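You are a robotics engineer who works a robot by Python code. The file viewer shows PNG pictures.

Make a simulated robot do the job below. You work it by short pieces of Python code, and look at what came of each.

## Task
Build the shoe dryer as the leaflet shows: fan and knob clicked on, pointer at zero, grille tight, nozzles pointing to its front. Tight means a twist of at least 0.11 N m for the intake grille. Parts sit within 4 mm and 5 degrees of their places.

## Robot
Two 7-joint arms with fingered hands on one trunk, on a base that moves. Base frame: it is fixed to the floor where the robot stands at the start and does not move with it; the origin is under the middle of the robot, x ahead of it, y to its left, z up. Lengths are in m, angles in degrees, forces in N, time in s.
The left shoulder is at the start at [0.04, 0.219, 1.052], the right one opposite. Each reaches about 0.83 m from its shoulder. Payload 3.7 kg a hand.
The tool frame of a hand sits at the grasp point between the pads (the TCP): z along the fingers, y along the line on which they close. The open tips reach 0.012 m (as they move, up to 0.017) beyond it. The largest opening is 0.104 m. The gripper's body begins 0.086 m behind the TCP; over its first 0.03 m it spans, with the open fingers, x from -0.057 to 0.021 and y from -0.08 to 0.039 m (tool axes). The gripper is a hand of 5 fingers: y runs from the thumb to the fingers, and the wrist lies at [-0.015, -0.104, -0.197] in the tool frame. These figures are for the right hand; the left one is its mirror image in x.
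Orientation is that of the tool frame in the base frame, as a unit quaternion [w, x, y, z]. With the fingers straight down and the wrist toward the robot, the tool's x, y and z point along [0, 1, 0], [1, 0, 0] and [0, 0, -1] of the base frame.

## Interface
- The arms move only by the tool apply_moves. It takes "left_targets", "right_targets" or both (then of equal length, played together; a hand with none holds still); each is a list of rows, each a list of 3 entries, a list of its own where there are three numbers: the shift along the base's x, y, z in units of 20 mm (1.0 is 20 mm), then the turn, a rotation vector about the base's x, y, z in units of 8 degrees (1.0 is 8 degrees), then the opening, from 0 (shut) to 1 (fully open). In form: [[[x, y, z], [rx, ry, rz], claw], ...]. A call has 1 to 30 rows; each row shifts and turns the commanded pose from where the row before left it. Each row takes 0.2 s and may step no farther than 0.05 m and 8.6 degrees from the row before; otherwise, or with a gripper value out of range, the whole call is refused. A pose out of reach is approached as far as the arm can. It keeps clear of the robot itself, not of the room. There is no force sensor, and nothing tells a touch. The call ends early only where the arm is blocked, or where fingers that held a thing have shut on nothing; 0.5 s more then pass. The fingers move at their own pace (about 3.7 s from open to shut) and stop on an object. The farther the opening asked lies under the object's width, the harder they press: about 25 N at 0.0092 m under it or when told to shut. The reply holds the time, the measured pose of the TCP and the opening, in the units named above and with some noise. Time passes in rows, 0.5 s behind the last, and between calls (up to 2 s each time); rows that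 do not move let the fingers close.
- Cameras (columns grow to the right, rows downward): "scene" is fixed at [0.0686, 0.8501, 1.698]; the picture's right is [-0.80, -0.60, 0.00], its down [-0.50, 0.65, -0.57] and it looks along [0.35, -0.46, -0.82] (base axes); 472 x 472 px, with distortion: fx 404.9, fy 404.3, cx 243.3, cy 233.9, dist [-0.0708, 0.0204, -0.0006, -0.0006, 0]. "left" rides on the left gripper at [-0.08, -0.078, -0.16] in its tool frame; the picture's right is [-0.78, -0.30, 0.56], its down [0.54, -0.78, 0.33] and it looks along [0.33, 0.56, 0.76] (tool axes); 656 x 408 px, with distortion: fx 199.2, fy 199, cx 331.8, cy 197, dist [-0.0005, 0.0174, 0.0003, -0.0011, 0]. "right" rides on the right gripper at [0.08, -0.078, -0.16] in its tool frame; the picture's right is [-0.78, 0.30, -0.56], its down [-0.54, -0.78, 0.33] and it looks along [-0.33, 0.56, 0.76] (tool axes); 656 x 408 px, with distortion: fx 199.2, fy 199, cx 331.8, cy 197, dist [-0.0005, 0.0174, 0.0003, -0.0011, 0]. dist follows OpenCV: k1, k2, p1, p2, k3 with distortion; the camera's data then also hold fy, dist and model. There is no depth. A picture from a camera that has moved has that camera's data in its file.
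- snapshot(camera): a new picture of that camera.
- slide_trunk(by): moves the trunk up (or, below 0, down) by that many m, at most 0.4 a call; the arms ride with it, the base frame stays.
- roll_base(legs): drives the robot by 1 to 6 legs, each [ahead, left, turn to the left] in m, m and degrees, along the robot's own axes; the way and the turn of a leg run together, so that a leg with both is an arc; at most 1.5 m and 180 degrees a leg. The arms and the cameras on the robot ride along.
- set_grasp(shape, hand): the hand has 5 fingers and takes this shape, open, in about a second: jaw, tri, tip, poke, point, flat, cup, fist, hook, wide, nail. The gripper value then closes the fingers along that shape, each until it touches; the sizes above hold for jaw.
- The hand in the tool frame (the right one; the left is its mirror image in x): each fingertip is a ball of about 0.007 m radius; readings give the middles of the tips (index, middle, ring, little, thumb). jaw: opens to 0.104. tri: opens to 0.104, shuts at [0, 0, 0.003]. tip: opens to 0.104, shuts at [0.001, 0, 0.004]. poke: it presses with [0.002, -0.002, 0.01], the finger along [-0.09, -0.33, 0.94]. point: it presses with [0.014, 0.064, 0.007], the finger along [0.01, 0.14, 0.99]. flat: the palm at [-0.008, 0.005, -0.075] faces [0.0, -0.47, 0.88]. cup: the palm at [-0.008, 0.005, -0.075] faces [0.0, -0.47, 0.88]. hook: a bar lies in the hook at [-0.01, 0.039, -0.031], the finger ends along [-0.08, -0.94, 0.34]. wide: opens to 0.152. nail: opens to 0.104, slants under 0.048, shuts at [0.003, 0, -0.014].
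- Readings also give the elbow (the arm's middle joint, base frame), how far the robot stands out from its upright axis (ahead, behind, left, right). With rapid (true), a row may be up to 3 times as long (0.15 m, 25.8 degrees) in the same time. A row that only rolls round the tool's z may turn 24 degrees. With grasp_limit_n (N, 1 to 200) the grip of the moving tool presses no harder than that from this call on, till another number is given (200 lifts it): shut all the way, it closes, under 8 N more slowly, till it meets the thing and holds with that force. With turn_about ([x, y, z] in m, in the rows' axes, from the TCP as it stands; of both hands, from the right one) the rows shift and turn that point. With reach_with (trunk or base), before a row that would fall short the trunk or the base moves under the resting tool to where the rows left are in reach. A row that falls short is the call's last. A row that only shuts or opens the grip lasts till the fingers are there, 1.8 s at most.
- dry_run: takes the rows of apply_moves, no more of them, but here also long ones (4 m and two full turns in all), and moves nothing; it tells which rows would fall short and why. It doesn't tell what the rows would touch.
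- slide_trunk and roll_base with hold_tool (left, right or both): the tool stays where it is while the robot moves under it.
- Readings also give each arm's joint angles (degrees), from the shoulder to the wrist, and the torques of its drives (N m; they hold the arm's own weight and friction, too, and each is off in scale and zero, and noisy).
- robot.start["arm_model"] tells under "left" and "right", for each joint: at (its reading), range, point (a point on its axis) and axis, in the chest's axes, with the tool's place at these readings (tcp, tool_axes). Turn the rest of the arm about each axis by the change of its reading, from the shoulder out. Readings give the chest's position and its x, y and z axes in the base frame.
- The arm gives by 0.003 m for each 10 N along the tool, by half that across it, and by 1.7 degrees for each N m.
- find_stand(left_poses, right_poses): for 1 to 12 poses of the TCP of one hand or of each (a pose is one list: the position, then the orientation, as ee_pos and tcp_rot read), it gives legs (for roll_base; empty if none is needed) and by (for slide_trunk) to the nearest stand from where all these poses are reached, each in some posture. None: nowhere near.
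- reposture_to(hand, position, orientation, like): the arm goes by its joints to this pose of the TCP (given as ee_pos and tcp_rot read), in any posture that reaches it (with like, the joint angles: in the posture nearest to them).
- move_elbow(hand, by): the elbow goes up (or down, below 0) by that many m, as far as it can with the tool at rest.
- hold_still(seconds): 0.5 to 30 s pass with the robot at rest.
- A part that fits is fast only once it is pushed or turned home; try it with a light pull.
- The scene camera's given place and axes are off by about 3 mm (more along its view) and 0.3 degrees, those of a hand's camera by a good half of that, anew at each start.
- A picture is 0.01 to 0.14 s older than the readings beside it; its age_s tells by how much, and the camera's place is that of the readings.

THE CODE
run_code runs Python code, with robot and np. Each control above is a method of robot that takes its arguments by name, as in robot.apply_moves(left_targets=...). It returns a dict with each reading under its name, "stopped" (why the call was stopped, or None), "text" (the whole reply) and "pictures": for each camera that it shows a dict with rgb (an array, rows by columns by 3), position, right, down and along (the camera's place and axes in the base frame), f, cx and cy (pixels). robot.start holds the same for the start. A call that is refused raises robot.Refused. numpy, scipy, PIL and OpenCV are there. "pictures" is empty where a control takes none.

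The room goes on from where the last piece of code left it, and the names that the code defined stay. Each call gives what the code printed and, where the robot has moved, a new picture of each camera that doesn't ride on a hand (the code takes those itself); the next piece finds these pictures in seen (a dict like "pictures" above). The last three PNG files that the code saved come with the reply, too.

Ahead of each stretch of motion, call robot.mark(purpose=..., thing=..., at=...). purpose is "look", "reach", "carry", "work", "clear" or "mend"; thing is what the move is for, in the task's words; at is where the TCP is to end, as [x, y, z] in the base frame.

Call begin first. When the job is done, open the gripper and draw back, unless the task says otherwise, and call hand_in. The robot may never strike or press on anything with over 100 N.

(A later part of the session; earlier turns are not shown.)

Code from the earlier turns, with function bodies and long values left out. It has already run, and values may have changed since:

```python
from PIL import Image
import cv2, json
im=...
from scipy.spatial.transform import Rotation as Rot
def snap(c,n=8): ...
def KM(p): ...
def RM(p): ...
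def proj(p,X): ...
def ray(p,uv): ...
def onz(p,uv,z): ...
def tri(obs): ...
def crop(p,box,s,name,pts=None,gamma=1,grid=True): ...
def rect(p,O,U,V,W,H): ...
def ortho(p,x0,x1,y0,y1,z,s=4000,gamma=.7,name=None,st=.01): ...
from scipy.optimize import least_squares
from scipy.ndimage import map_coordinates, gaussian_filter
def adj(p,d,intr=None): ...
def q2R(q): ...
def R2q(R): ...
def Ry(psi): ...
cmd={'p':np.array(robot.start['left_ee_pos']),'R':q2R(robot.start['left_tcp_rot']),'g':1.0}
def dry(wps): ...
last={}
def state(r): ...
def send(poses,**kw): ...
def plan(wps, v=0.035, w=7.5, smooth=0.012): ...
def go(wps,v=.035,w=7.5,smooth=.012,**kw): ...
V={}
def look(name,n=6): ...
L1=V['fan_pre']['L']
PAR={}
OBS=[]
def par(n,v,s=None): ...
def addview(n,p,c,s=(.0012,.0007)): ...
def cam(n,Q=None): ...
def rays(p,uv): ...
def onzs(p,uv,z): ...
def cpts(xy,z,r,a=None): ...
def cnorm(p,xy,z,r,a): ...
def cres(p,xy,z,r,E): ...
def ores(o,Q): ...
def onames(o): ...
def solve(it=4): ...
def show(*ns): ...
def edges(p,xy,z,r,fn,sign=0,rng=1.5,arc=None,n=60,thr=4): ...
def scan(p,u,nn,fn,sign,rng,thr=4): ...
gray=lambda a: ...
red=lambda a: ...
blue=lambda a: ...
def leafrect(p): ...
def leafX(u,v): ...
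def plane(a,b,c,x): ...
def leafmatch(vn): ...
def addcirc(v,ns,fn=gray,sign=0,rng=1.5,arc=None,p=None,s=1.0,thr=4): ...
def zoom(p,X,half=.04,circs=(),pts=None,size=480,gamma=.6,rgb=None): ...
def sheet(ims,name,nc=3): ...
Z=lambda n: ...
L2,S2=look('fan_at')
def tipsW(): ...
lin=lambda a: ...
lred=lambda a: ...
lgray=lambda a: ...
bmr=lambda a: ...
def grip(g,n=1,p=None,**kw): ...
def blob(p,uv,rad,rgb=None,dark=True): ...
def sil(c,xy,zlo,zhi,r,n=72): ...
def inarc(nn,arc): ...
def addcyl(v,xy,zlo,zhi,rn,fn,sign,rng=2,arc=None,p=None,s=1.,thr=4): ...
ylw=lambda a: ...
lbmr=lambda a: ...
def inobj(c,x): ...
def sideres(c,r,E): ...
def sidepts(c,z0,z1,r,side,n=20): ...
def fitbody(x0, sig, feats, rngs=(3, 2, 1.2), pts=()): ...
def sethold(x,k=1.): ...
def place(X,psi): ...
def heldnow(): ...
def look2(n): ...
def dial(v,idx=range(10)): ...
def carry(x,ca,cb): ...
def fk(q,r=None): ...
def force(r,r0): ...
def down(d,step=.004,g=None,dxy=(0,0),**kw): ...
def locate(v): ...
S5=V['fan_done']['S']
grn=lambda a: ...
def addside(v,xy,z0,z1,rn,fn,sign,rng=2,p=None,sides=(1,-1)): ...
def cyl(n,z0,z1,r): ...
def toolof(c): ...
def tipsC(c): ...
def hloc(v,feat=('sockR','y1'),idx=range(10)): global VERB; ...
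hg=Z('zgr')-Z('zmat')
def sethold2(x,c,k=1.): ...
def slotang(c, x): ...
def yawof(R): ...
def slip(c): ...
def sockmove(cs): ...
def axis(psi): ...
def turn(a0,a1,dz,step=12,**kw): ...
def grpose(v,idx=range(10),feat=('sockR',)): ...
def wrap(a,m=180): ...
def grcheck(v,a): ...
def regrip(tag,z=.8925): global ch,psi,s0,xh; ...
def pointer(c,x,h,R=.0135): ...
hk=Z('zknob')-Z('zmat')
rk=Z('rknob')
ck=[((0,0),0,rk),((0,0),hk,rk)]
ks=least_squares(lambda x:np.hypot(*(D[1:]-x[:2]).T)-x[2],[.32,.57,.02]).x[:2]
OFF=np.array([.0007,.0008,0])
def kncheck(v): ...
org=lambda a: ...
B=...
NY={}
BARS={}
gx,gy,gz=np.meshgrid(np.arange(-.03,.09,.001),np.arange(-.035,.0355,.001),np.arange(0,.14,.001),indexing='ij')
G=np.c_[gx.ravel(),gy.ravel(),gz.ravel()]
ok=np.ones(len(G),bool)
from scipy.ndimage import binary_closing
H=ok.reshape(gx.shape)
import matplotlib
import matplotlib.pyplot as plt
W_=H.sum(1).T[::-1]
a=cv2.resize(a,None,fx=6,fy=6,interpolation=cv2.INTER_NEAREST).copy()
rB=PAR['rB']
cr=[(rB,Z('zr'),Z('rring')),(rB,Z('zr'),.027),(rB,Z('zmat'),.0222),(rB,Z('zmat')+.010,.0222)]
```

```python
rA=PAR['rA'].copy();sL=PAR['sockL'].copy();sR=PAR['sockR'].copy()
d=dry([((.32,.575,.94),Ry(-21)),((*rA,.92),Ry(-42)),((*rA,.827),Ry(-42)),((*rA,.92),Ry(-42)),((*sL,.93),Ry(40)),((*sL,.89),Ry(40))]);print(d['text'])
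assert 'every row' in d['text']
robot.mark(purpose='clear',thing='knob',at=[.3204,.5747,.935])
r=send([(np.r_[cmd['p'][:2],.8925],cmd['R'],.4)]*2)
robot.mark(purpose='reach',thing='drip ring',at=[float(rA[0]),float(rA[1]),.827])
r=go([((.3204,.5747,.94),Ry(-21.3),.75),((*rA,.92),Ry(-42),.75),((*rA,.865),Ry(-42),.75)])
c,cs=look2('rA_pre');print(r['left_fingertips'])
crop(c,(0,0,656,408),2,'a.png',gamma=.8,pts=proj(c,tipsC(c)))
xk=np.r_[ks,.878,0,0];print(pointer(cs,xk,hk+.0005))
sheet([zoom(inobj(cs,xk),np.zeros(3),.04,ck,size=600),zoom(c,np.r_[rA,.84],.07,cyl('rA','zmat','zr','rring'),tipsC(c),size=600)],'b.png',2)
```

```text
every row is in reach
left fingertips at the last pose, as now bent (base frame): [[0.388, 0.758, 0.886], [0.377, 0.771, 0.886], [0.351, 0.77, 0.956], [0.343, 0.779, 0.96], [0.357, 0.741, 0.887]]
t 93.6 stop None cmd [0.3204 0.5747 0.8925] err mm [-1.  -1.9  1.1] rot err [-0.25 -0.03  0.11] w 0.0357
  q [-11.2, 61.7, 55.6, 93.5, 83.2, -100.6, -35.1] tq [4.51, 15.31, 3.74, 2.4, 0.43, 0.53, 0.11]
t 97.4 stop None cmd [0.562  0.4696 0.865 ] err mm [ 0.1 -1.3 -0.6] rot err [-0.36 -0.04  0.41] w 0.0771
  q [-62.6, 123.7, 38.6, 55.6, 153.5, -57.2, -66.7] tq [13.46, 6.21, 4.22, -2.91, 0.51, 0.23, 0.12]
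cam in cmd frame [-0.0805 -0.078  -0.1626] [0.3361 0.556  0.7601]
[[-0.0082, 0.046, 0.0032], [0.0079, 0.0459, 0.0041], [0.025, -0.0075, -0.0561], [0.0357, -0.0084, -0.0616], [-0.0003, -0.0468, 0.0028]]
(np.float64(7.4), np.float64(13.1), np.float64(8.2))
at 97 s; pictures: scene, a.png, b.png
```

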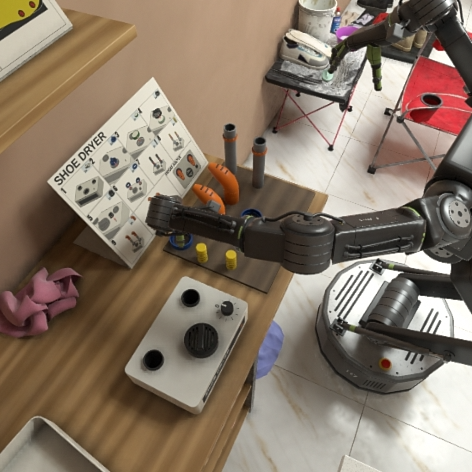

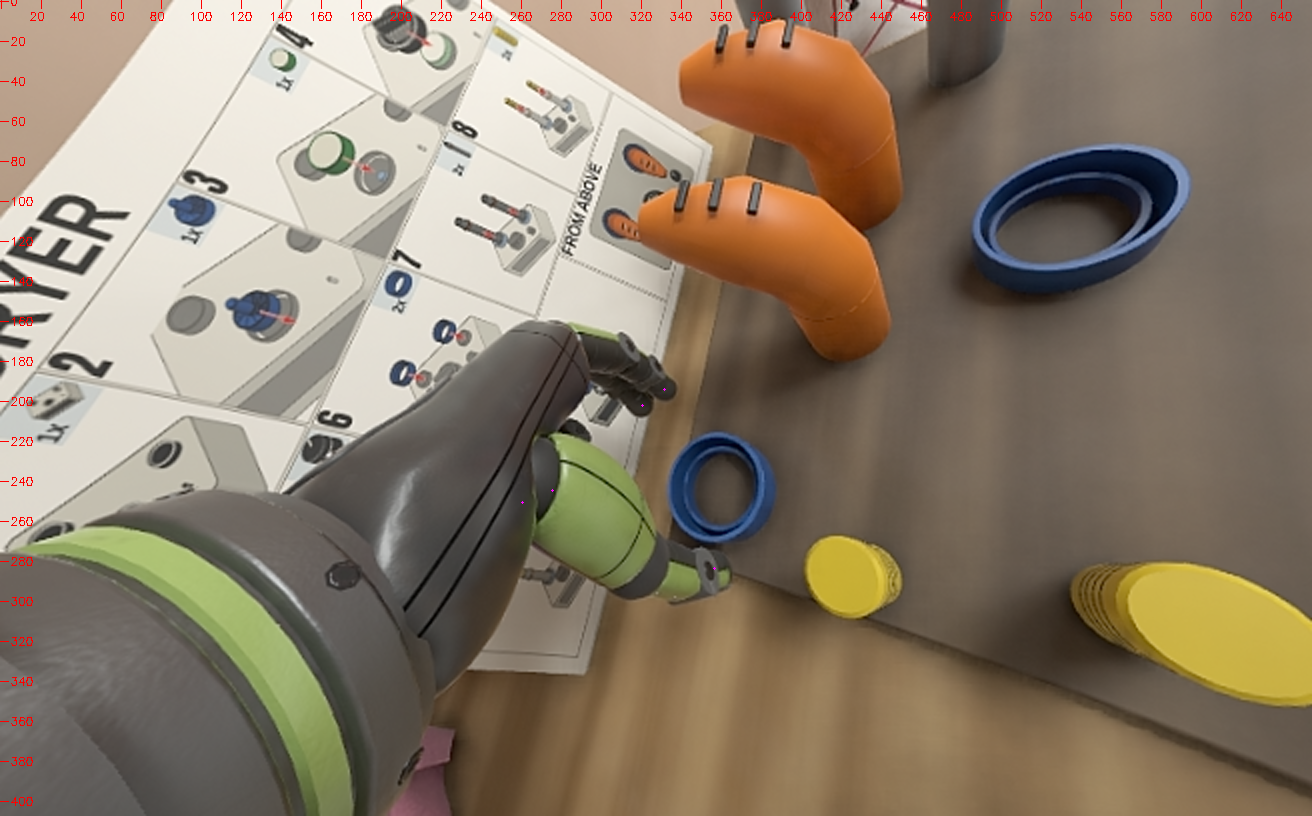

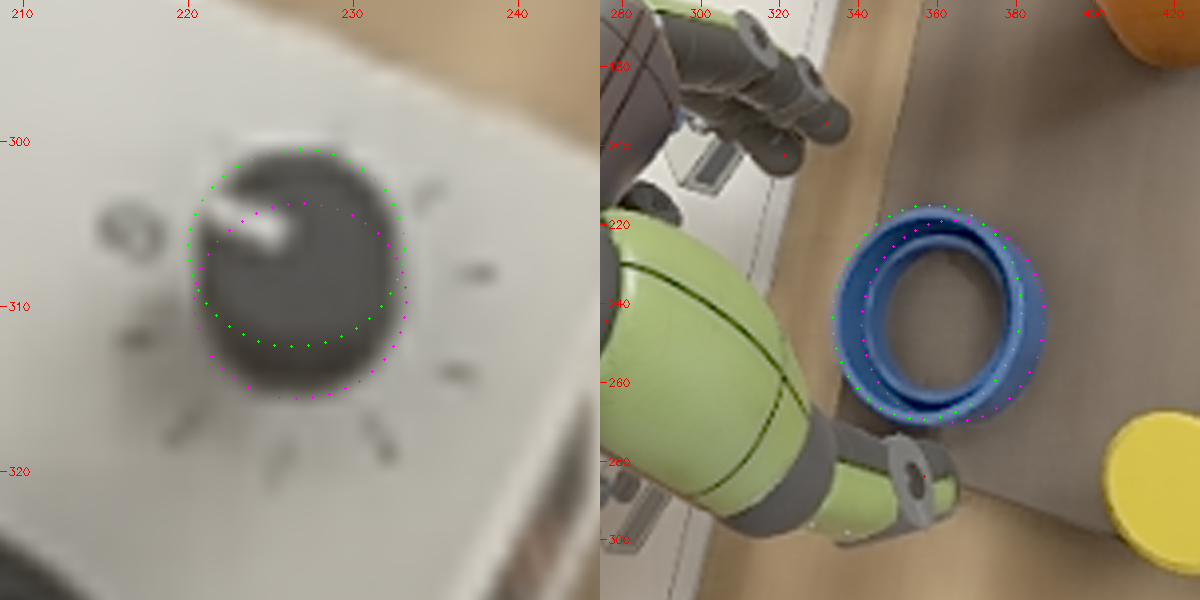

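```python
v='rA_pre';leafmatch(v);c=hloc(v,('rA','rB','y1'),[]);solve(2);show('rA','rB','y1','y2','zmat','mL')
c=cam(v);off=toolof(c)[0]-cmd['p'];print(off);rA=PAR['rA'].copy();hr=Z('zr')-Z('zmat');rr=Z('rring')
Image.fromarray(rect(c,PAR['TL'],PAR['TR']-PAR['TL'],PAR['BL']-PAR['TL'],1400,1000)).save('a.png')
tgt=np.r_[rA,Z('zmat')+.0155]-off*[1,1,.5]
r=go([(tgt,Ry(-42),.68)],v=.012)
r=grip(0,1,grasp_limit_n=8);print(r['left_fingertips'])
cg,cs=look2('rA_grip');leafmatch('rA_grip');cg=hloc('rA_grip',('y1','rB'),[])
xg=fitbody(np.r_[rA,Z('zmat'),0,0],[.003,.003,.0005,.01,.01],[(cg,'far',hr,rr,bmr,-1,[(60,190)]),(cg,'near',0,rr,bmr,-1,(-45,70))])
cr=[((0,0),0,rr),((0,0),hr,rr),((0,0),0,.0215)]
sheet([zoom(inobj(c,xg),np.zeros(3),.05,cr,size=600) for c in (cg,cs)],'b.png',2)
```

```text
rA_pre leaf [2, 5, 6, 7, 8, 11, 13, 14, 15, 16, 17, 18, 22, 23, 24, 28]
rA_pre tool-cmd [ 0.9 -0.7  1.1] rms [0.14, 0.03, 0.02, 0.07, 0.09, 0.04, 0.12, 0.04, 0.06, 0.03, 0.11, 0.15, 0.07, 0.07, 0.04, 0.11, 0.31, 0.21, 0.4, 0.15, 0.39, 0.7]
cost 594.7 obs 574
rA [562.1 469.8] +- [0.3 0.3]
rB [454.4 303. ] +- [0.3 0.3]
y1 [481.2 478.2] +- [0.3 0.3]
y2 [409.4 449.8] +- [0.2 0.2]
zmat [811.5] +- [1.8]
mL [ 0.4 -1.  -2.7 -1.3 -0.8  1.3] +- [0.8 0.8 0.8 1.  0.6 1.3]
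[ 0.0009 -0.0006  0.0013]
t 98.9 stop None cmd [0.5611 0.4703 0.8264] err mm [ 0.4 -1.4 -0.2] rot err [-0.36 -0.04  0.41] w 0.0712
  q [-66.6, 124.7, 35.5, 55.2, 159.8, -53.1, -72.1] tq [14.36, 5.23, 3.55, -3.11, 0.42, 0.3, 0.16]
t 100.6 stop None cmd [0.5611 0.4703 0.8264] err mm [ 0.2 -1.3 -0.1] rot err [-0.36 -0.04  0.41] w 0.0515
  q [-66.6, 124.7, 35.5, 55.2, 159.7, -53.1, -72.1] tq [13.44, 5.9, 4.03, -3.4, 0.53, 0.2, 0.15]
[[-0.0086, 0.0314, 0.0039], [0.0093, 0.0314, 0.0033], [0.0252, -0.0066, -0.061], [0.0359, -0.0059, -0.0668], [-0.0004, -0.0364, 0.0025]]
cam in cmd frame [-0.0802 -0.0769 -0.1601] [0.3362 0.5554 0.7606]
rA_grip leaf [5, 7, 10, 11, 12, 13, 14, 15, 16, 17, 18, 24]
rA_grip tool-cmd [ 1.2 -0.4  1. ] rms [0.12, 0.05, 0.09, 0.04, 0.05, 0.06, 0.03, 0.06, 0.04, 0.08, 0.03, 0.05, 0.34, 0.72, 0.34, 0.15]
body [561.4 471.7 811.5] tilt [ 0.2 -0.1] sd [0.3 0.2 0.4] [0.6 0.5] [(25, -0.01, 0.31), (20, -0.04, 0.11)]
at 101 s; pictures: scene, a.png, b.png
```

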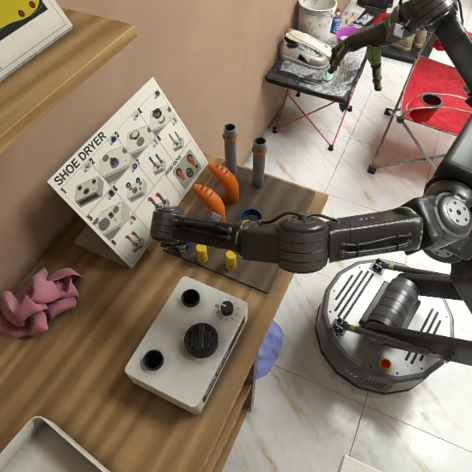

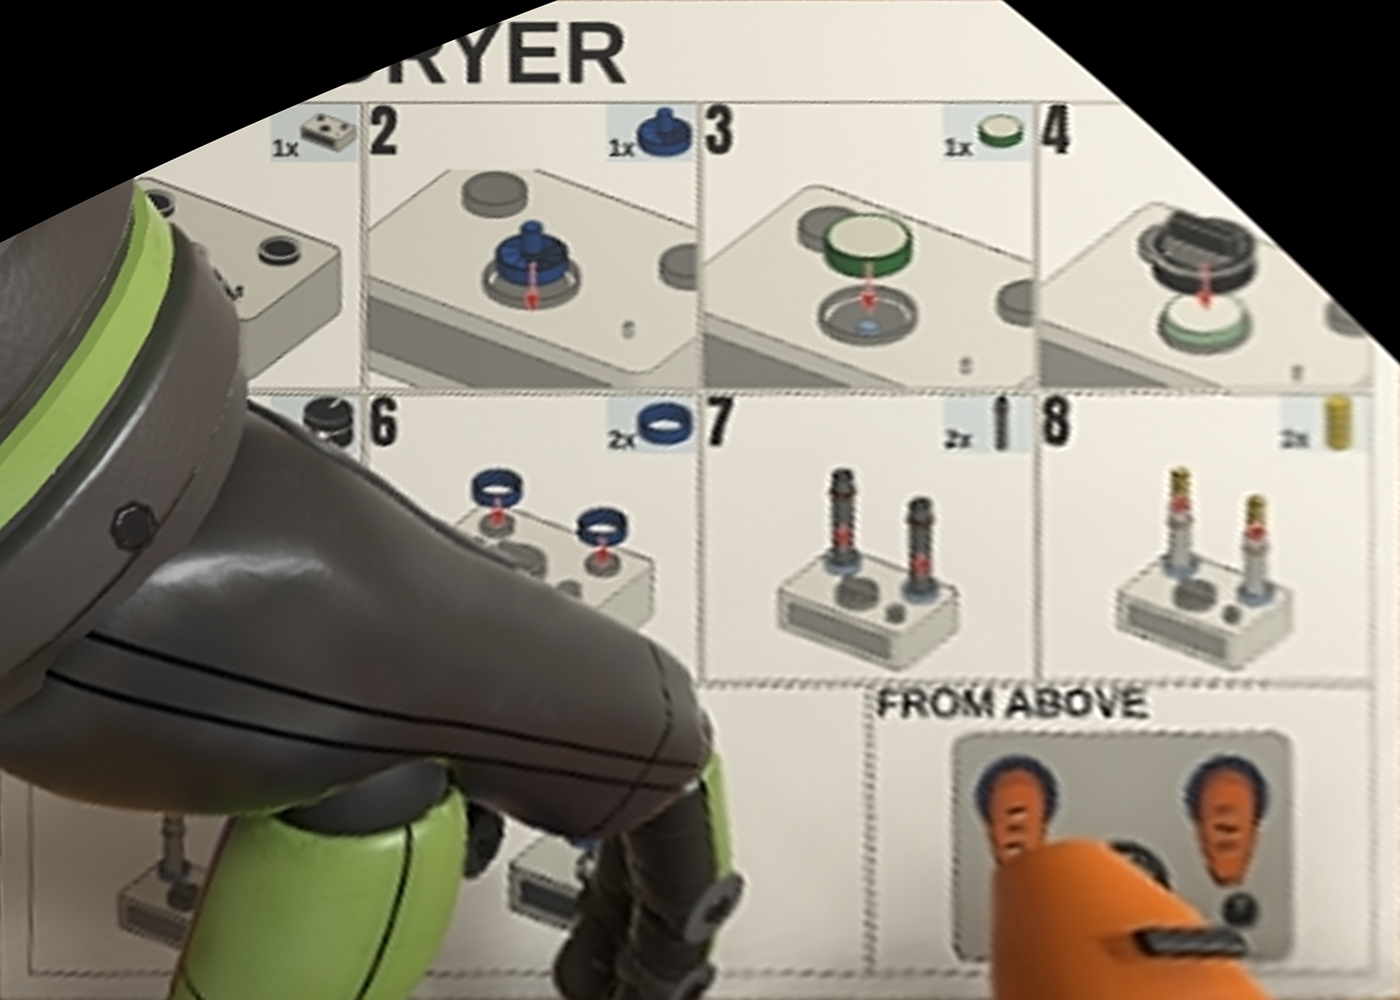

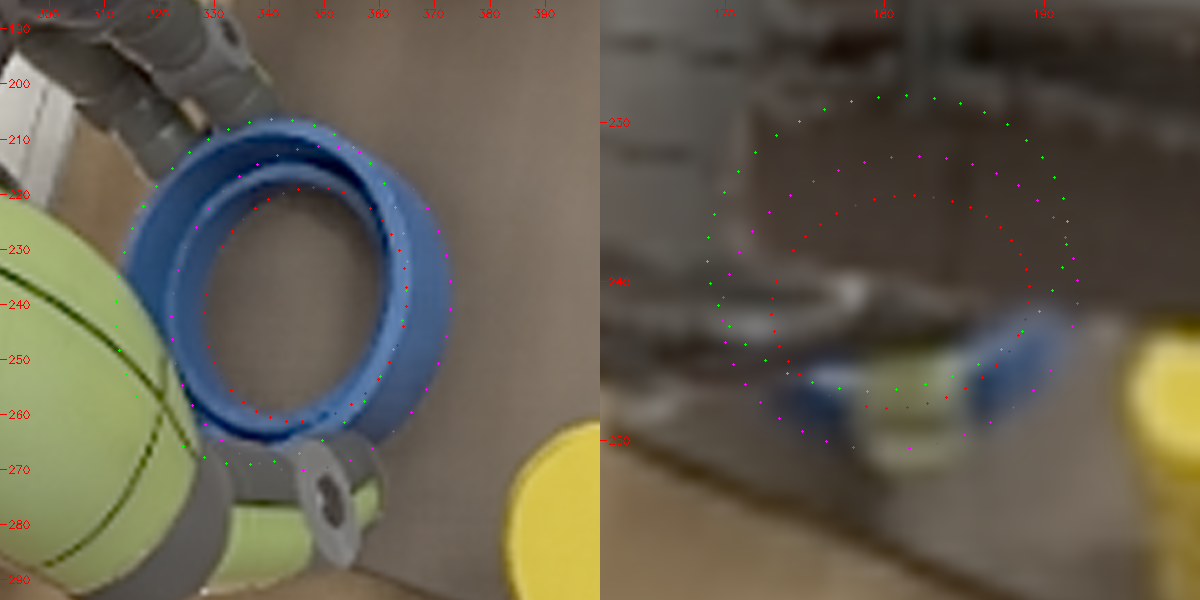

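```python
sL=PAR['sockL'].copy();sR=PAR['sockR'].copy();w=PAR['well'].copy()
sethold2(xg,cg,0)
par('gril',w);par('zg0',.8776);par('zg1',.8776+hg);par('kn2',ks);par('zk0',.8778);par('zk1',.8778+hk)
_h=hloc
def hloc2(v,feat,idx=()):
    f2=[f for f in feat if (f if isinstance(f,str) else f[0]) in('gril','kn2')];f1=[f for f in feat if f not in f2]
    for g in (3,1.5):
        for f in f2:
            n,arc=(f,None) if isinstance(f,str) else f
            if n=='gril': addcyl(v,n,'zg0','zg1','rgr',lgray,1,g,arc)
            else: addcyl(v,n,'zk0','zk1','rknob',lgray,1,g,arc)
        if g==3: locate(v)
    return hloc(v,f1,list(idx))
robot.mark(purpose='carry',thing='drip ring',at=[float(sL[0]),float(sL[1]),.893])
r=go([((*cmd['p'][:2],.92),Ry(-42),0),((.5,.6,.94),Ry(-5),0),(*place(np.r_[sL,.918]-OFF,38),0),(*place(np.r_[sL,.894]-OFF,40),0)])
c,cs=look2('rA_hover')
crop(c,(0,0,656,408),2,'a.png',gamma=.8)
x0=carry(xg,cg,c);print(x0)
sheet([zoom(inobj(k,x0),np.zeros(3),.05,cr,size=600) for k in (c,cs)],'b.png',2)
```

```text
held {'p': array([ 0.0008, -0.0019,  0.0158]), 'a': array([ 0.,  0., -1.])}
t 104.3 stop None cmd [0.3725 0.7551 0.9098] err mm [-1.  -0.7  1.7] rot err [-0.01  0.26  0.31] w 0.0512
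  q [6.5, 108.7, -26.4, 64.6, 108.7, -44.7, 10.6] tq [5.98, 17.99, 4.66, -2.53, -0.22, 0.88, 0.17]
cam in cmd frame [-0.0806 -0.0773 -0.1619] [0.338  0.5552 0.76  ]
[0.3709 0.7553 0.8952 0.0046 0.0085]
at 104 s; pictures: scene, a.png, b.png
```

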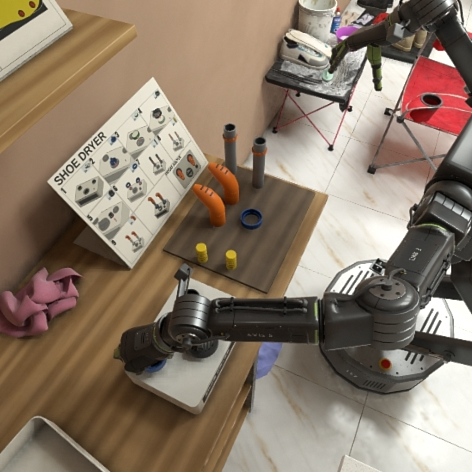

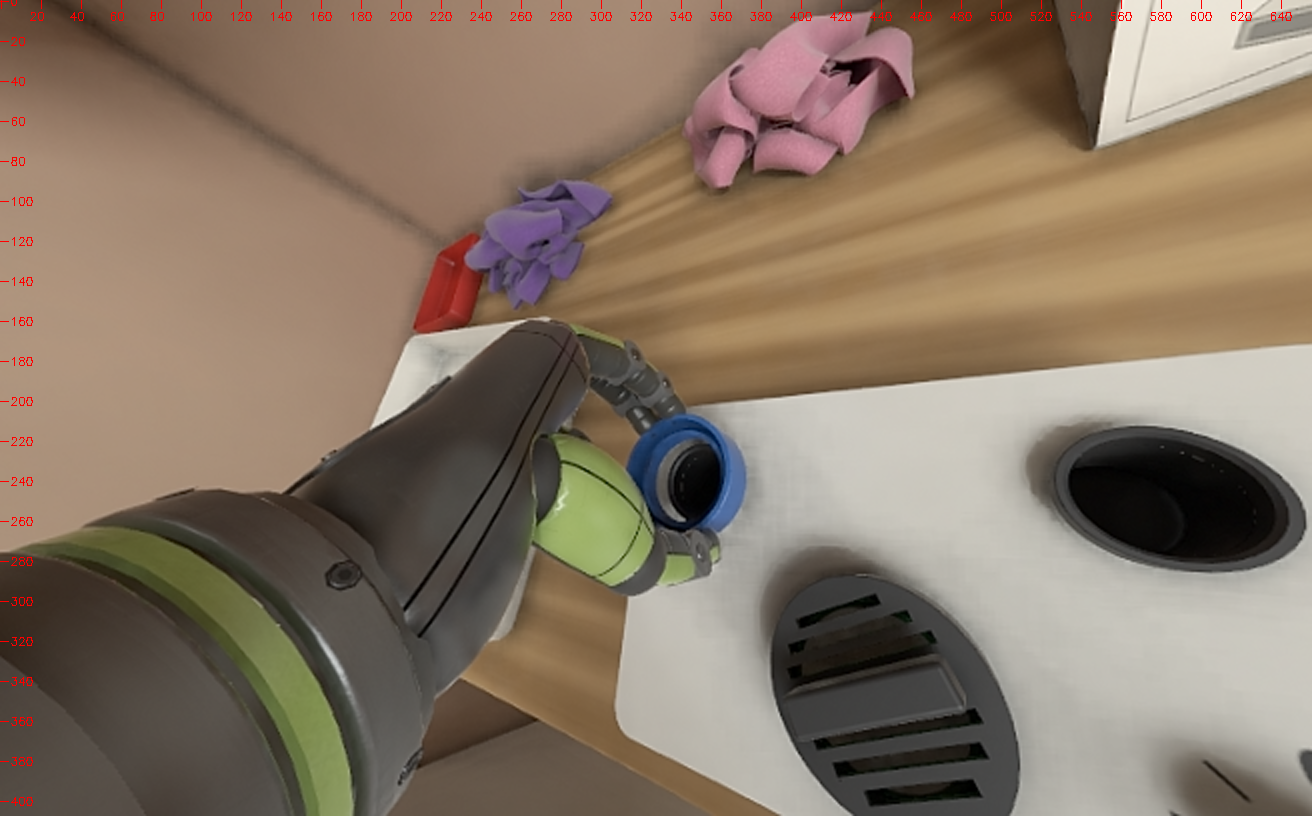

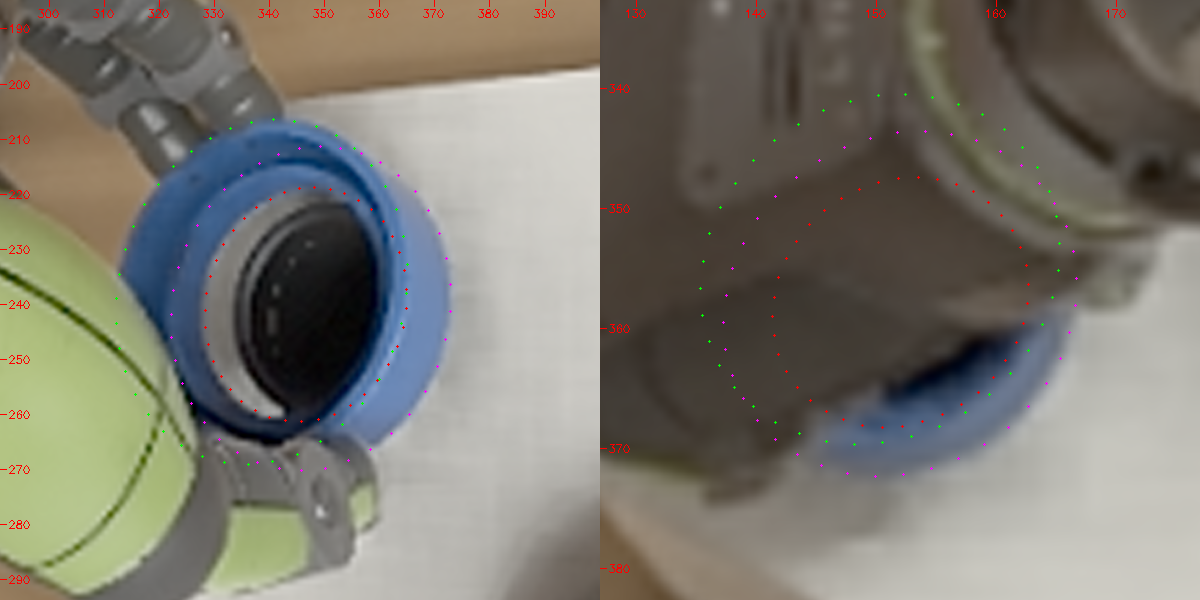

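```python
c=hloc2('rA_hover',('sockR',('sockL',(115,235)),'gril'))
x0=carry(xg,cg,c);print(x0)
def ringfit(c,x0,cs=None):
    F=[(c,'far',hr,rr,bmr,-1,[(60,190)]),(c,'near',0,rr,bmr,-1,(-45,70))]+([] if cs is None else [(cs,'near',0,rr,bmr,-1,(-110,-10))])
    return fitbody(x0,[.001,.001,.0006,.01,.01],F,rngs=(2,1.2))
x=ringfit(c,x0);print((sL-x[:2])*1000);x=ringfit(c,x0,cs);print((sL-x[:2])*1000)
```

```text
rA_hover tool-cmd [0.5 0.7 0.6] rms [0.72, 0.33, 0.17, 0.16, 0.1]
[0.371  0.7552 0.8946 0.0048 0.0087]
body [370.6 755.3 894.4] tilt [0.2 0.9] sd [0.2 0.3 0.5] [0.5 0.7] [(24, -0.01, 0.27), (19, -0.09, 0.26)]
[ 0.6219 -0.0537]
body [370.6 754.9 895.1] tilt [-0.   1.1] sd [0.2 0.3 0.5] [0.6 0.8] [(25, -0.07, 0.38), (18, -0.1, 0.09), (19, -0.28, 0.27)]
[0.6445 0.3635]
at 104 s; pictures: none, as the robot has not moved
```

```python
base=dict(last);xh=x.copy();ch=c;p=cmd['p'].copy()
r=send([(p+[.0006,.0001,-d],cmd['R'],0) for d in(.003,.007,.0105,.014,.0175)]);force(r,base)
c1,cs=look2('rA_in');c1=hloc2('rA_in',('sockR','gril'))
x1=ringfit(c1,carry(xh,ch,c1));print((sL-x1[:2])*1000)
sheet([zoom(inobj(k,x1),np.zeros(3),.05,cr,size=600) for k in (c1,cs)],'b.png',2)
```

```text
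t 106.2 stop None cmd [0.3731 0.7552 0.8923] err mm [ 0.5 -1.2  1.6] rot err [0.1  0.21 0.31] w 0.0511
  q [5.8, 107.3, -26.9, 65.0, 107.3, -42.9, 11.6] tq [5.29, 17.53, 5.44, -1.72, 0.2, 1.0, 0.23]
  force on hand [-1.7  1.6  0.3] Nm [ 0.01 -0.    0.03]
cam in cmd frame [-0.0813 -0.0772 -0.1628] [0.3392 0.5546 0.7599]
rA_in tool-cmd [1.1 0.4 0.9] rms [0.61, 0.22, 0.48, 0.14]
body [371.3 754.8 877.9] tilt [0.  1.6] sd [0.2 0.3 0.5] [0.5 0.7] [(25, 0.01, 0.37), (18, -0.02, 0.09)]
[-0.0475  0.4684]
at 106 s; pictures: scene, b.png
```

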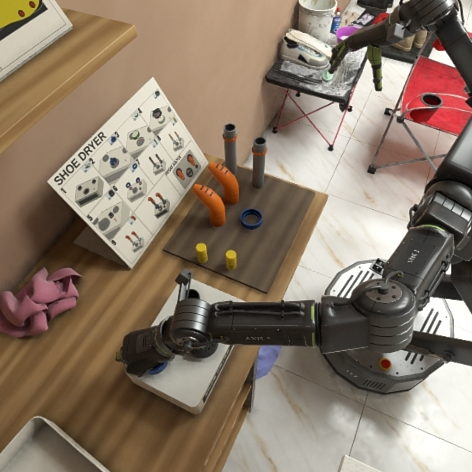

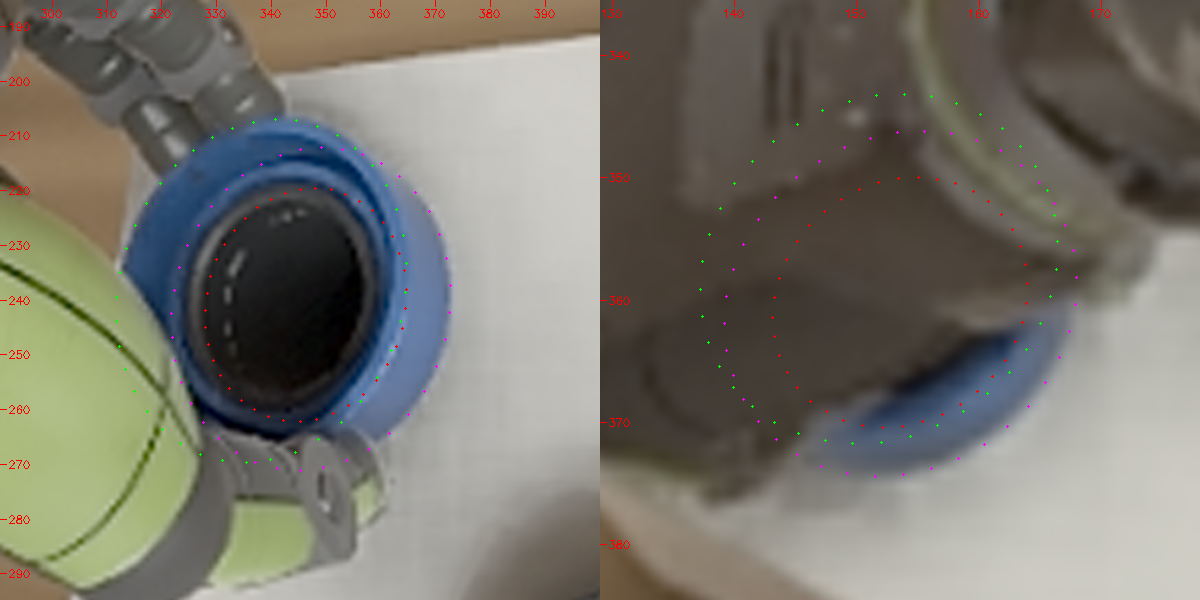

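```python
rB=PAR['rB'].copy()
d=dry([((*sL,.94),Ry(40)),((.43,.45,.94),Ry(15)),((*rB,.93),Ry(10)),((*rB,.827),Ry(10)),((*rB,.92),Ry(10)),((*sR,.93),Ry(55)),((*sR,.89),Ry(55))]);assert 'every row' in d['text'],d['text']
r=down(.004,.002,dxy=(0,.0002));force(r,base)
robot.mark(purpose='clear',thing='drip ring',at=[float(sL[0]),float(sL[1]),.945])
r=send([(cmd['p']+[0,0,.002],cmd['R'],.66)]*2)
robot.mark(purpose='reach',thing='drip ring',at=[float(rB[0]),float(rB[1]),.827])
r=go([((*cmd['p'][:2],.955),Ry(40),.7),((.42,.45,.95),Ry(15),.7),((*(rB-OFF[:2]),.935),Ry(10),.7),((*(rB-OFF[:2]),.862),Ry(10),.7)])
c,cs=look2('rB_pre');print(r['left_fingertips'])
crop(c,(0,0,656,408),2,'a.png',gamma=.8,pts=proj(c,tipsC(c)))
sheet([zoom(inobj(cs,np.r_[sL,Z('ztop'),0,0]),np.zeros(3),.05,cr,size=600),zoom(c,np.r_[rB,.84],.07,cyl('rB','zmat','zr','rring'),tipsC(c),size=600)],'b.png',2)
```

```text
t 106.7 stop None cmd [0.3731 0.7554 0.8883] err mm [-0.7  0.1  4.8] rot err [ 0.36 -0.04  0.2 ] w 0.0513
  q [6.0, 107.1, -27.2, 65.0, 107.2, -42.5, 11.6] tq [5.39, 14.86, 4.05, -1.75, 0.19, 0.66, 0.15]
  force on hand [-1.5  0.9  3.8] Nm [0.06 0.03 0.08]
t 108.3 stop None cmd [0.3731 0.7554 0.8903] err mm [-0.9 -1.   0.5] rot err [0.1  0.21 0.31] w 0.0689
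  q [6.2, 107.1, -27.5, 65.2, 107.3, -42.6, 11.6] tq [5.64, 18.0, 5.09, -3.01, -0.11, 0.73, 0.12]
t 112.5 stop None cmd [0.4537 0.3022 0.862 ] err mm [-0.6 -2.   1. ] rot err [-0.18  0.15  0.23] w 0.0728
  q [-30.3, 130.5, 16.0, 125.4, 63.0, -42.6, 88.1] tq [10.33, 7.15, 3.96, -2.16, -0.57, -0.03, 0.15]
cam in cmd frame [-0.0796 -0.0763 -0.162 ] [0.3336 0.551  0.7649]
[[-0.0087, 0.043, 0.0039], [0.008, 0.0423, 0.0044], [0.0248, -0.0068, -0.0547], [0.0354, -0.0083, -0.0624], [-0.0003, -0.0437, 0.0026]]
at 113 s; pictures: scene, a.png, b.png
```

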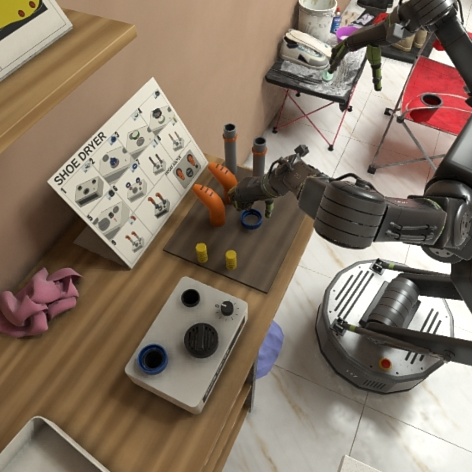

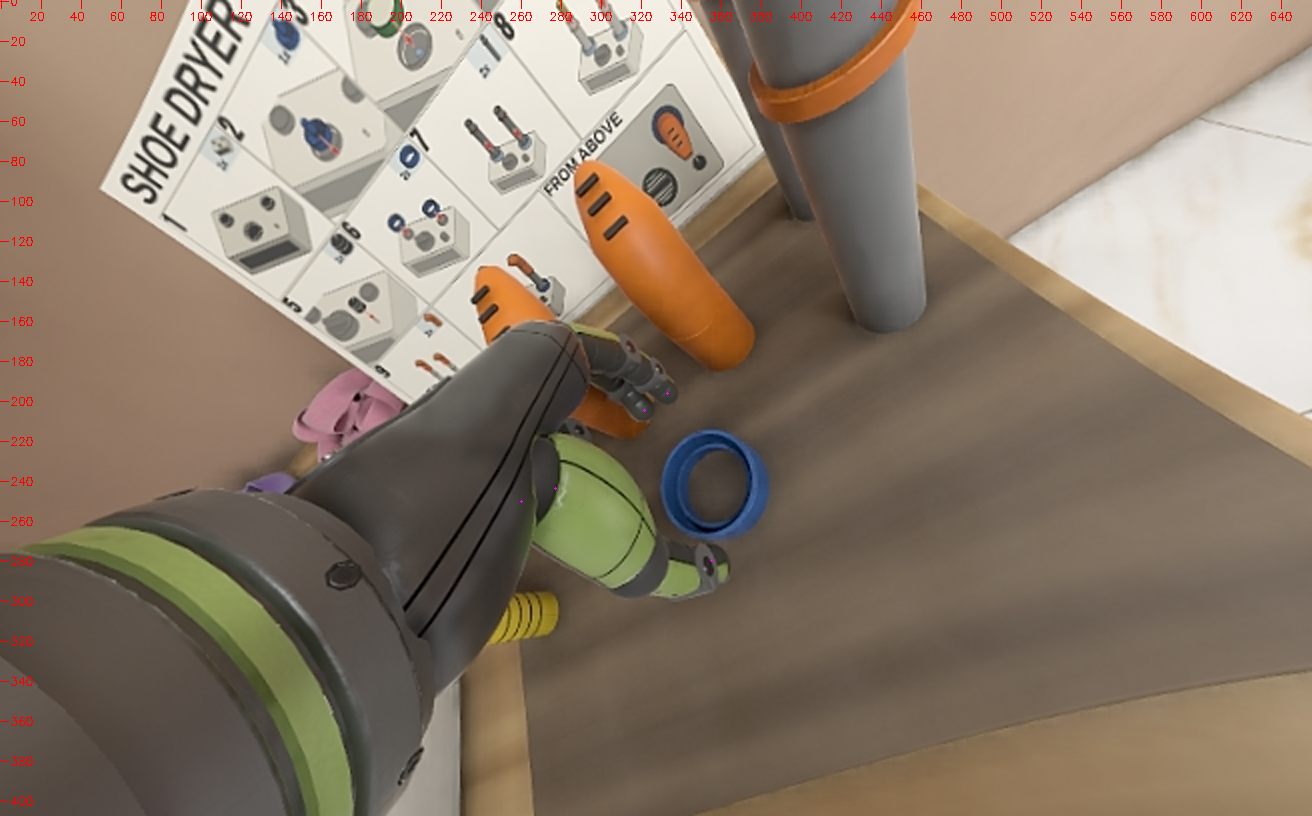

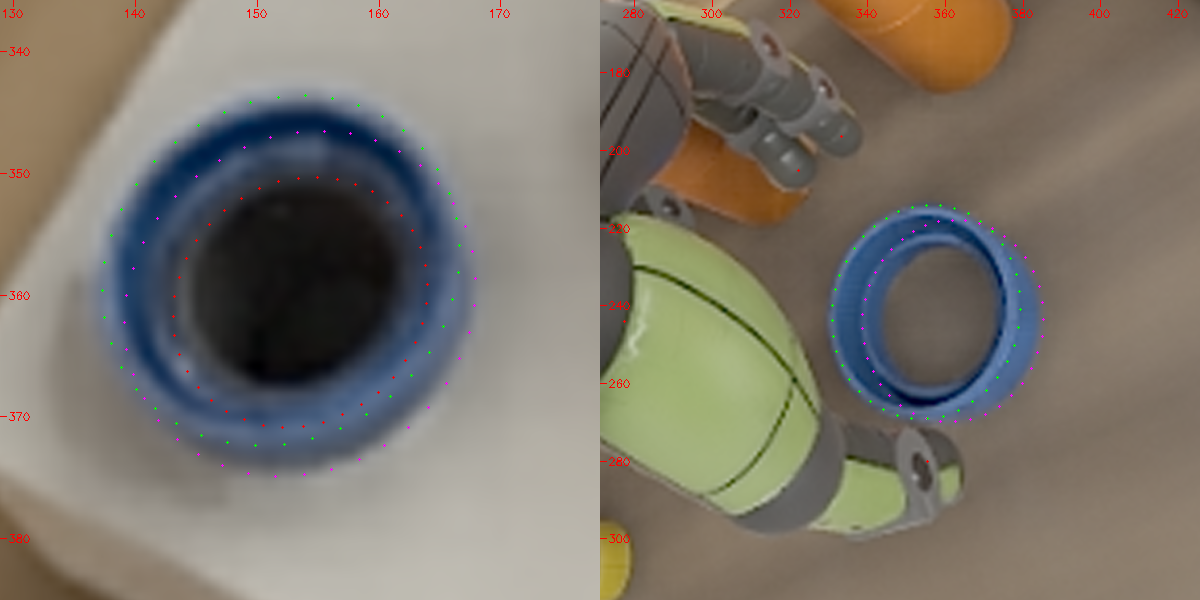

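```python
v='rB_pre';leafmatch(v);c=hloc(v,('rB',),[]);off=toolof(c)[0]-cmd['p']
tgt=np.r_[rB,Z('zmat')+.0155]-(off+OFF)/2+Ry(10).apply([0,.001,0])
r=go([(tgt,Ry(10),.68)],v=.012)
r=grip(0,1,grasp_limit_n=8);print(r['left_fingertips'])
assert .045<r['left_gripper_width']<.06
cg,cs=look2('rB_grip');leafmatch('rB_grip');addside('rB_grip','t2',.82,.9,'rtube',bmr,-1,3);cg=hloc('rB_grip',(),[])
xg=fitbody(np.r_[rB,Z('zmat'),0,0],[.003,.003,.0005,.01,.01],[(cg,'far',hr,rr,bmr,-1,[(60,190)]),(cg,'near',0,rr,bmr,-1,(-45,70))])
sethold2(xg,cg,0)
robot.mark(purpose='carry',thing='drip ring',at=[float(sR[0]),float(sR[1]),.893])
r=go([((*cmd['p'][:2],.915),Ry(10),0),((.43,.42,.935),Ry(22),0),(*place(np.r_[sR,.918]-OFF,53),0),(*place(np.r_[sR,.894]-OFF,55),0)])
c,cs=look2('rB_hover')
crop(c,(0,0,656,408),2,'a.png',gamma=.8)
x0=carry(xg,cg,c);print(x0)
sheet([zoom(inobj(k,x0),np.zeros(3),.05,cr,size=600) for k in (c,cs)],'b.png',2)
```

```text
rB_pre leaf [0, 1, 3, 4, 5, 10, 11, 12, 13, 14, 15, 23, 25, 26]
rB_pre tool-cmd [ 0.5 -1.1  1.1] rms [0.03, 0.02, 0.01, 0.03, 0.0, 0.03, 0.02, 0.02, 0.05, 0.02, 0.01, 0.04, 0.26, 0.03, 0.16, 0.09]
t 113.8 stop None cmd [0.4548 0.3033 0.8265] err mm [-1.  -1.3  0.1] rot err [-0.18  0.15  0.23] w 0.0715
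  q [-37.8, 128.9, 17.4, 124.9, 53.8, -43.0, 94.1] tq [10.43, 6.45, 4.15, -1.78, -0.54, -0.09, 0.16]
t 115.5 stop None cmd [0.4548 0.3033 0.8265] err mm [-1.2 -1.5  0.3] rot err [-0.18  0.15  0.23] w 0.0522
  q [-37.7, 128.9, 17.4, 124.9, 53.8, -43.0, 94.0] tq [10.33, 7.02, 4.41, -1.74, -0.49, -0.05, 0.14]
[[-0.008, 0.0322, 0.0039], [0.0084, 0.033, 0.0037], [0.0254, -0.0064, -0.0603], [0.0362, -0.0071, -0.0676], [0.0009, -0.035, 0.0034]]
cam in cmd frame [-0.0795 -0.0768 -0.1628] [0.3342 0.5521 0.7639]
rB_grip leaf [0, 1, 3, 4, 5, 10, 11, 12, 13, 14, 15, 20, 23, 25, 26]
rB_grip tool-cmd [ 0.  -0.1  1.1] rms [0.04, 0.03, 0.04, 0.02, 0.04, 0.03, 0.04, 0.03, 0.06, 0.06, 0.06, 0.16, 0.05, 0.06, 0.01, 0.79]
body [453.9 303.6 811.5] tilt [0.1 0.1] sd [0.3 0.2 0.4] [0.5 0.5] [(24, -0.0, 0.25), (21, -0.03, 0.12)]
held {'p': array([ 0.0006, -0.0007,  0.0161]), 'a': array([ 0.,  0., -1.])}
t 118.8 stop None cmd [0.4037 0.6023 0.9101] err mm [ 0.2 -1.2 -0.2] rot err [-0.11  0.03 -0.02] w 0.0516
  q [1.8, 119.5, -20.1, 99.8, 80.1, -52.4, 73.0] tq [6.47, 13.7, 5.06, -2.89, -0.64, 0.35, 0.19]
cam in cmd frame [-0.0811 -0.0767 -0.1606] [0.3375 0.5523 0.7623]
[0.4035 0.6024 0.8936 0.0034 0.0086]
at 119 s; pictures: scene, a.png, b.png
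```

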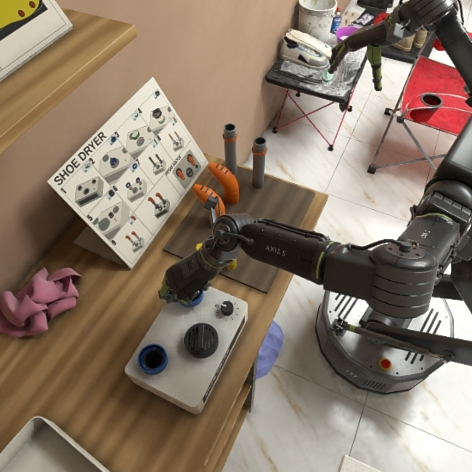

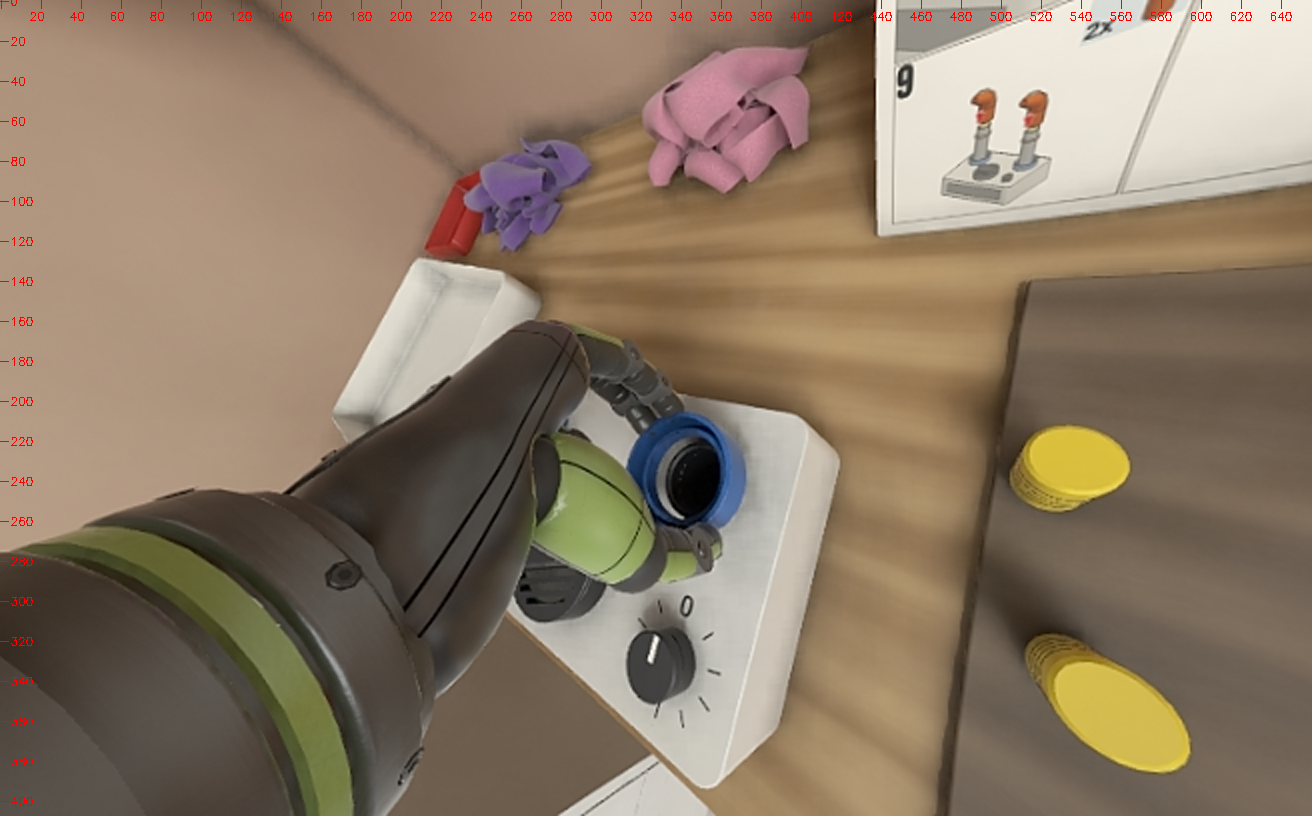

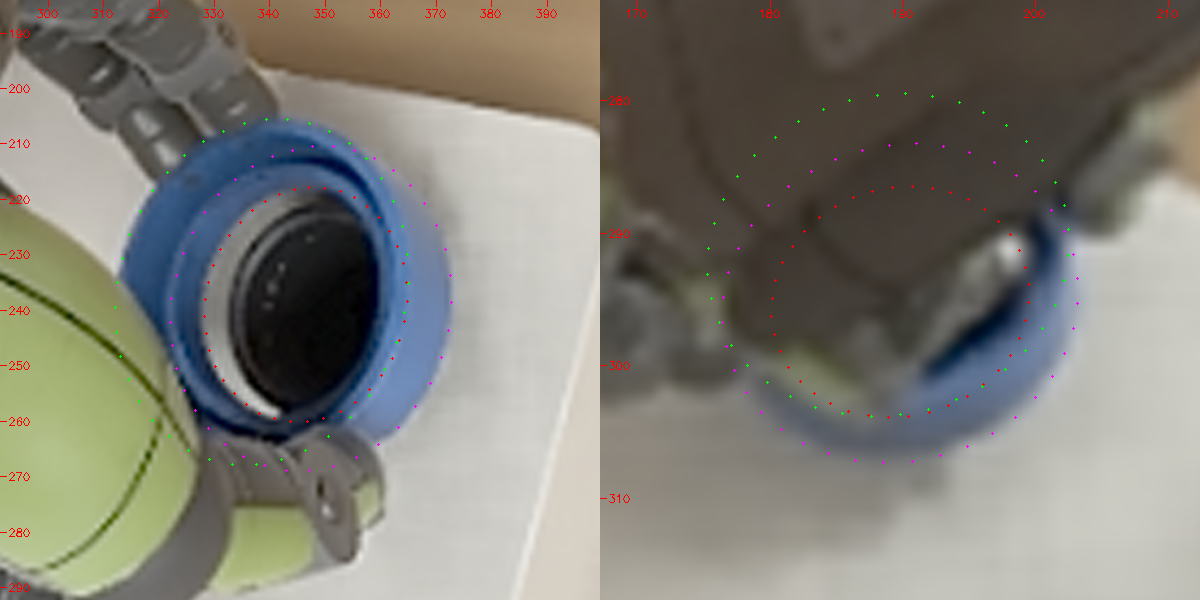

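```python
c=hloc2('rB_hover',(('sockR',(115,235)),'y1','y2'),[0,1,2,3,4])
x=ringfit(c,carry(xg,cg,c));e=sR-x[:2];print(e*1000)
xk=fitbody(np.r_[ks,.878,0,0],[.001,.001,.002,.005,.005],[(c,'far',hk,rk,lgray,1,None),(c,'near',0,rk,lgray,1,None)]);print('pointer',pointer(c,xk,hk+.0005))
assert np.linalg.norm(e)<.002
base=dict(last);xh=x.copy();ch=c;p=cmd['p'].copy();H_=x[2]-Z('ztop')
r=send([(p+np.r_[e,-H_*k],cmd['R'],0) for k in(.17,.4,.6,.8,1)]);force(r,base)
c1,cs=look2('rB_in');c1=hloc2('rB_in',('y1','y2'),[0,1,2,3,4])
x1=ringfit(c1,carry(xh,ch,c1));print((sR-x1[:2])*1000)
sheet([zoom(inobj(k,x1),np.zeros(3),.05,cr,size=600) for k in (c1,cs)],'b.png',2)
Image.fromarray(rect(c,leafX(0,400),leafX(240,400)-leafX(0,400),leafX(0,600)-leafX(0,400),960,800)).save('a.png')
```

```text
rB_hover dial 0 [-1.9645 -0.3285]
rB_hover dial 0 [-1.9411 -0.0443]
rB_hover tool-cmd [ 0.8  0.3 -0.5] rms [0.23, 0.48, 0.43, 0.8, 0.53]
body [403.3 602.1 893.3] tilt [-0.2  0.7] sd [0.2 0.3 0.5] [0.5 0.6] [(24, -0.04, 0.3), (18, -0.04, 0.09)]
[0.2513 0.6863]
body [321.7 574.6 879.2] tilt [-0.   0.1] sd [0.4 0.3 0.6] [0.3 0.3] [(38, 0.05, 0.19), (34, -0.04, 0.37)]
pointer (np.float64(19.2), np.float64(11.9), np.float64(6.7))
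t 120.0 stop None cmd [0.404  0.6029 0.8933] err mm [-0.9 -1.2  0.7] rot err [-0.11  0.03 -0.02] w 0.0516
  q [0.8, 118.1, -20.7, 100.1, 77.5, -51.4, 74.8] tq [6.4, 14.05, 5.0, -3.05, -0.61, 0.24, 0.22]
  force on hand [ 0.5  0.  -0.5] Nm [ 0.01  0.   -0.05]
cam in cmd frame [-0.0803 -0.0769 -0.1606] [0.3348 0.5536 0.7625]
rB_in dial 1 [-1.3652 -0.8555]
rB_in dial 1 [-1.9121  0.3186]
rB_in tool-cmd [0.3 0.4 0.1] rms [0.46, 0.49, 0.51, 0.83, 0.59]
body [403.1 603.  877.1] tilt [-0.2  0.8] sd [0.2 0.3 0.5] [0.5 0.6] [(24, -0.03, 0.27), (17, -0.03, 0.05)]
[ 0.4801 -0.2249]
at 120 s; pictures: scene, b.png, a.png
```

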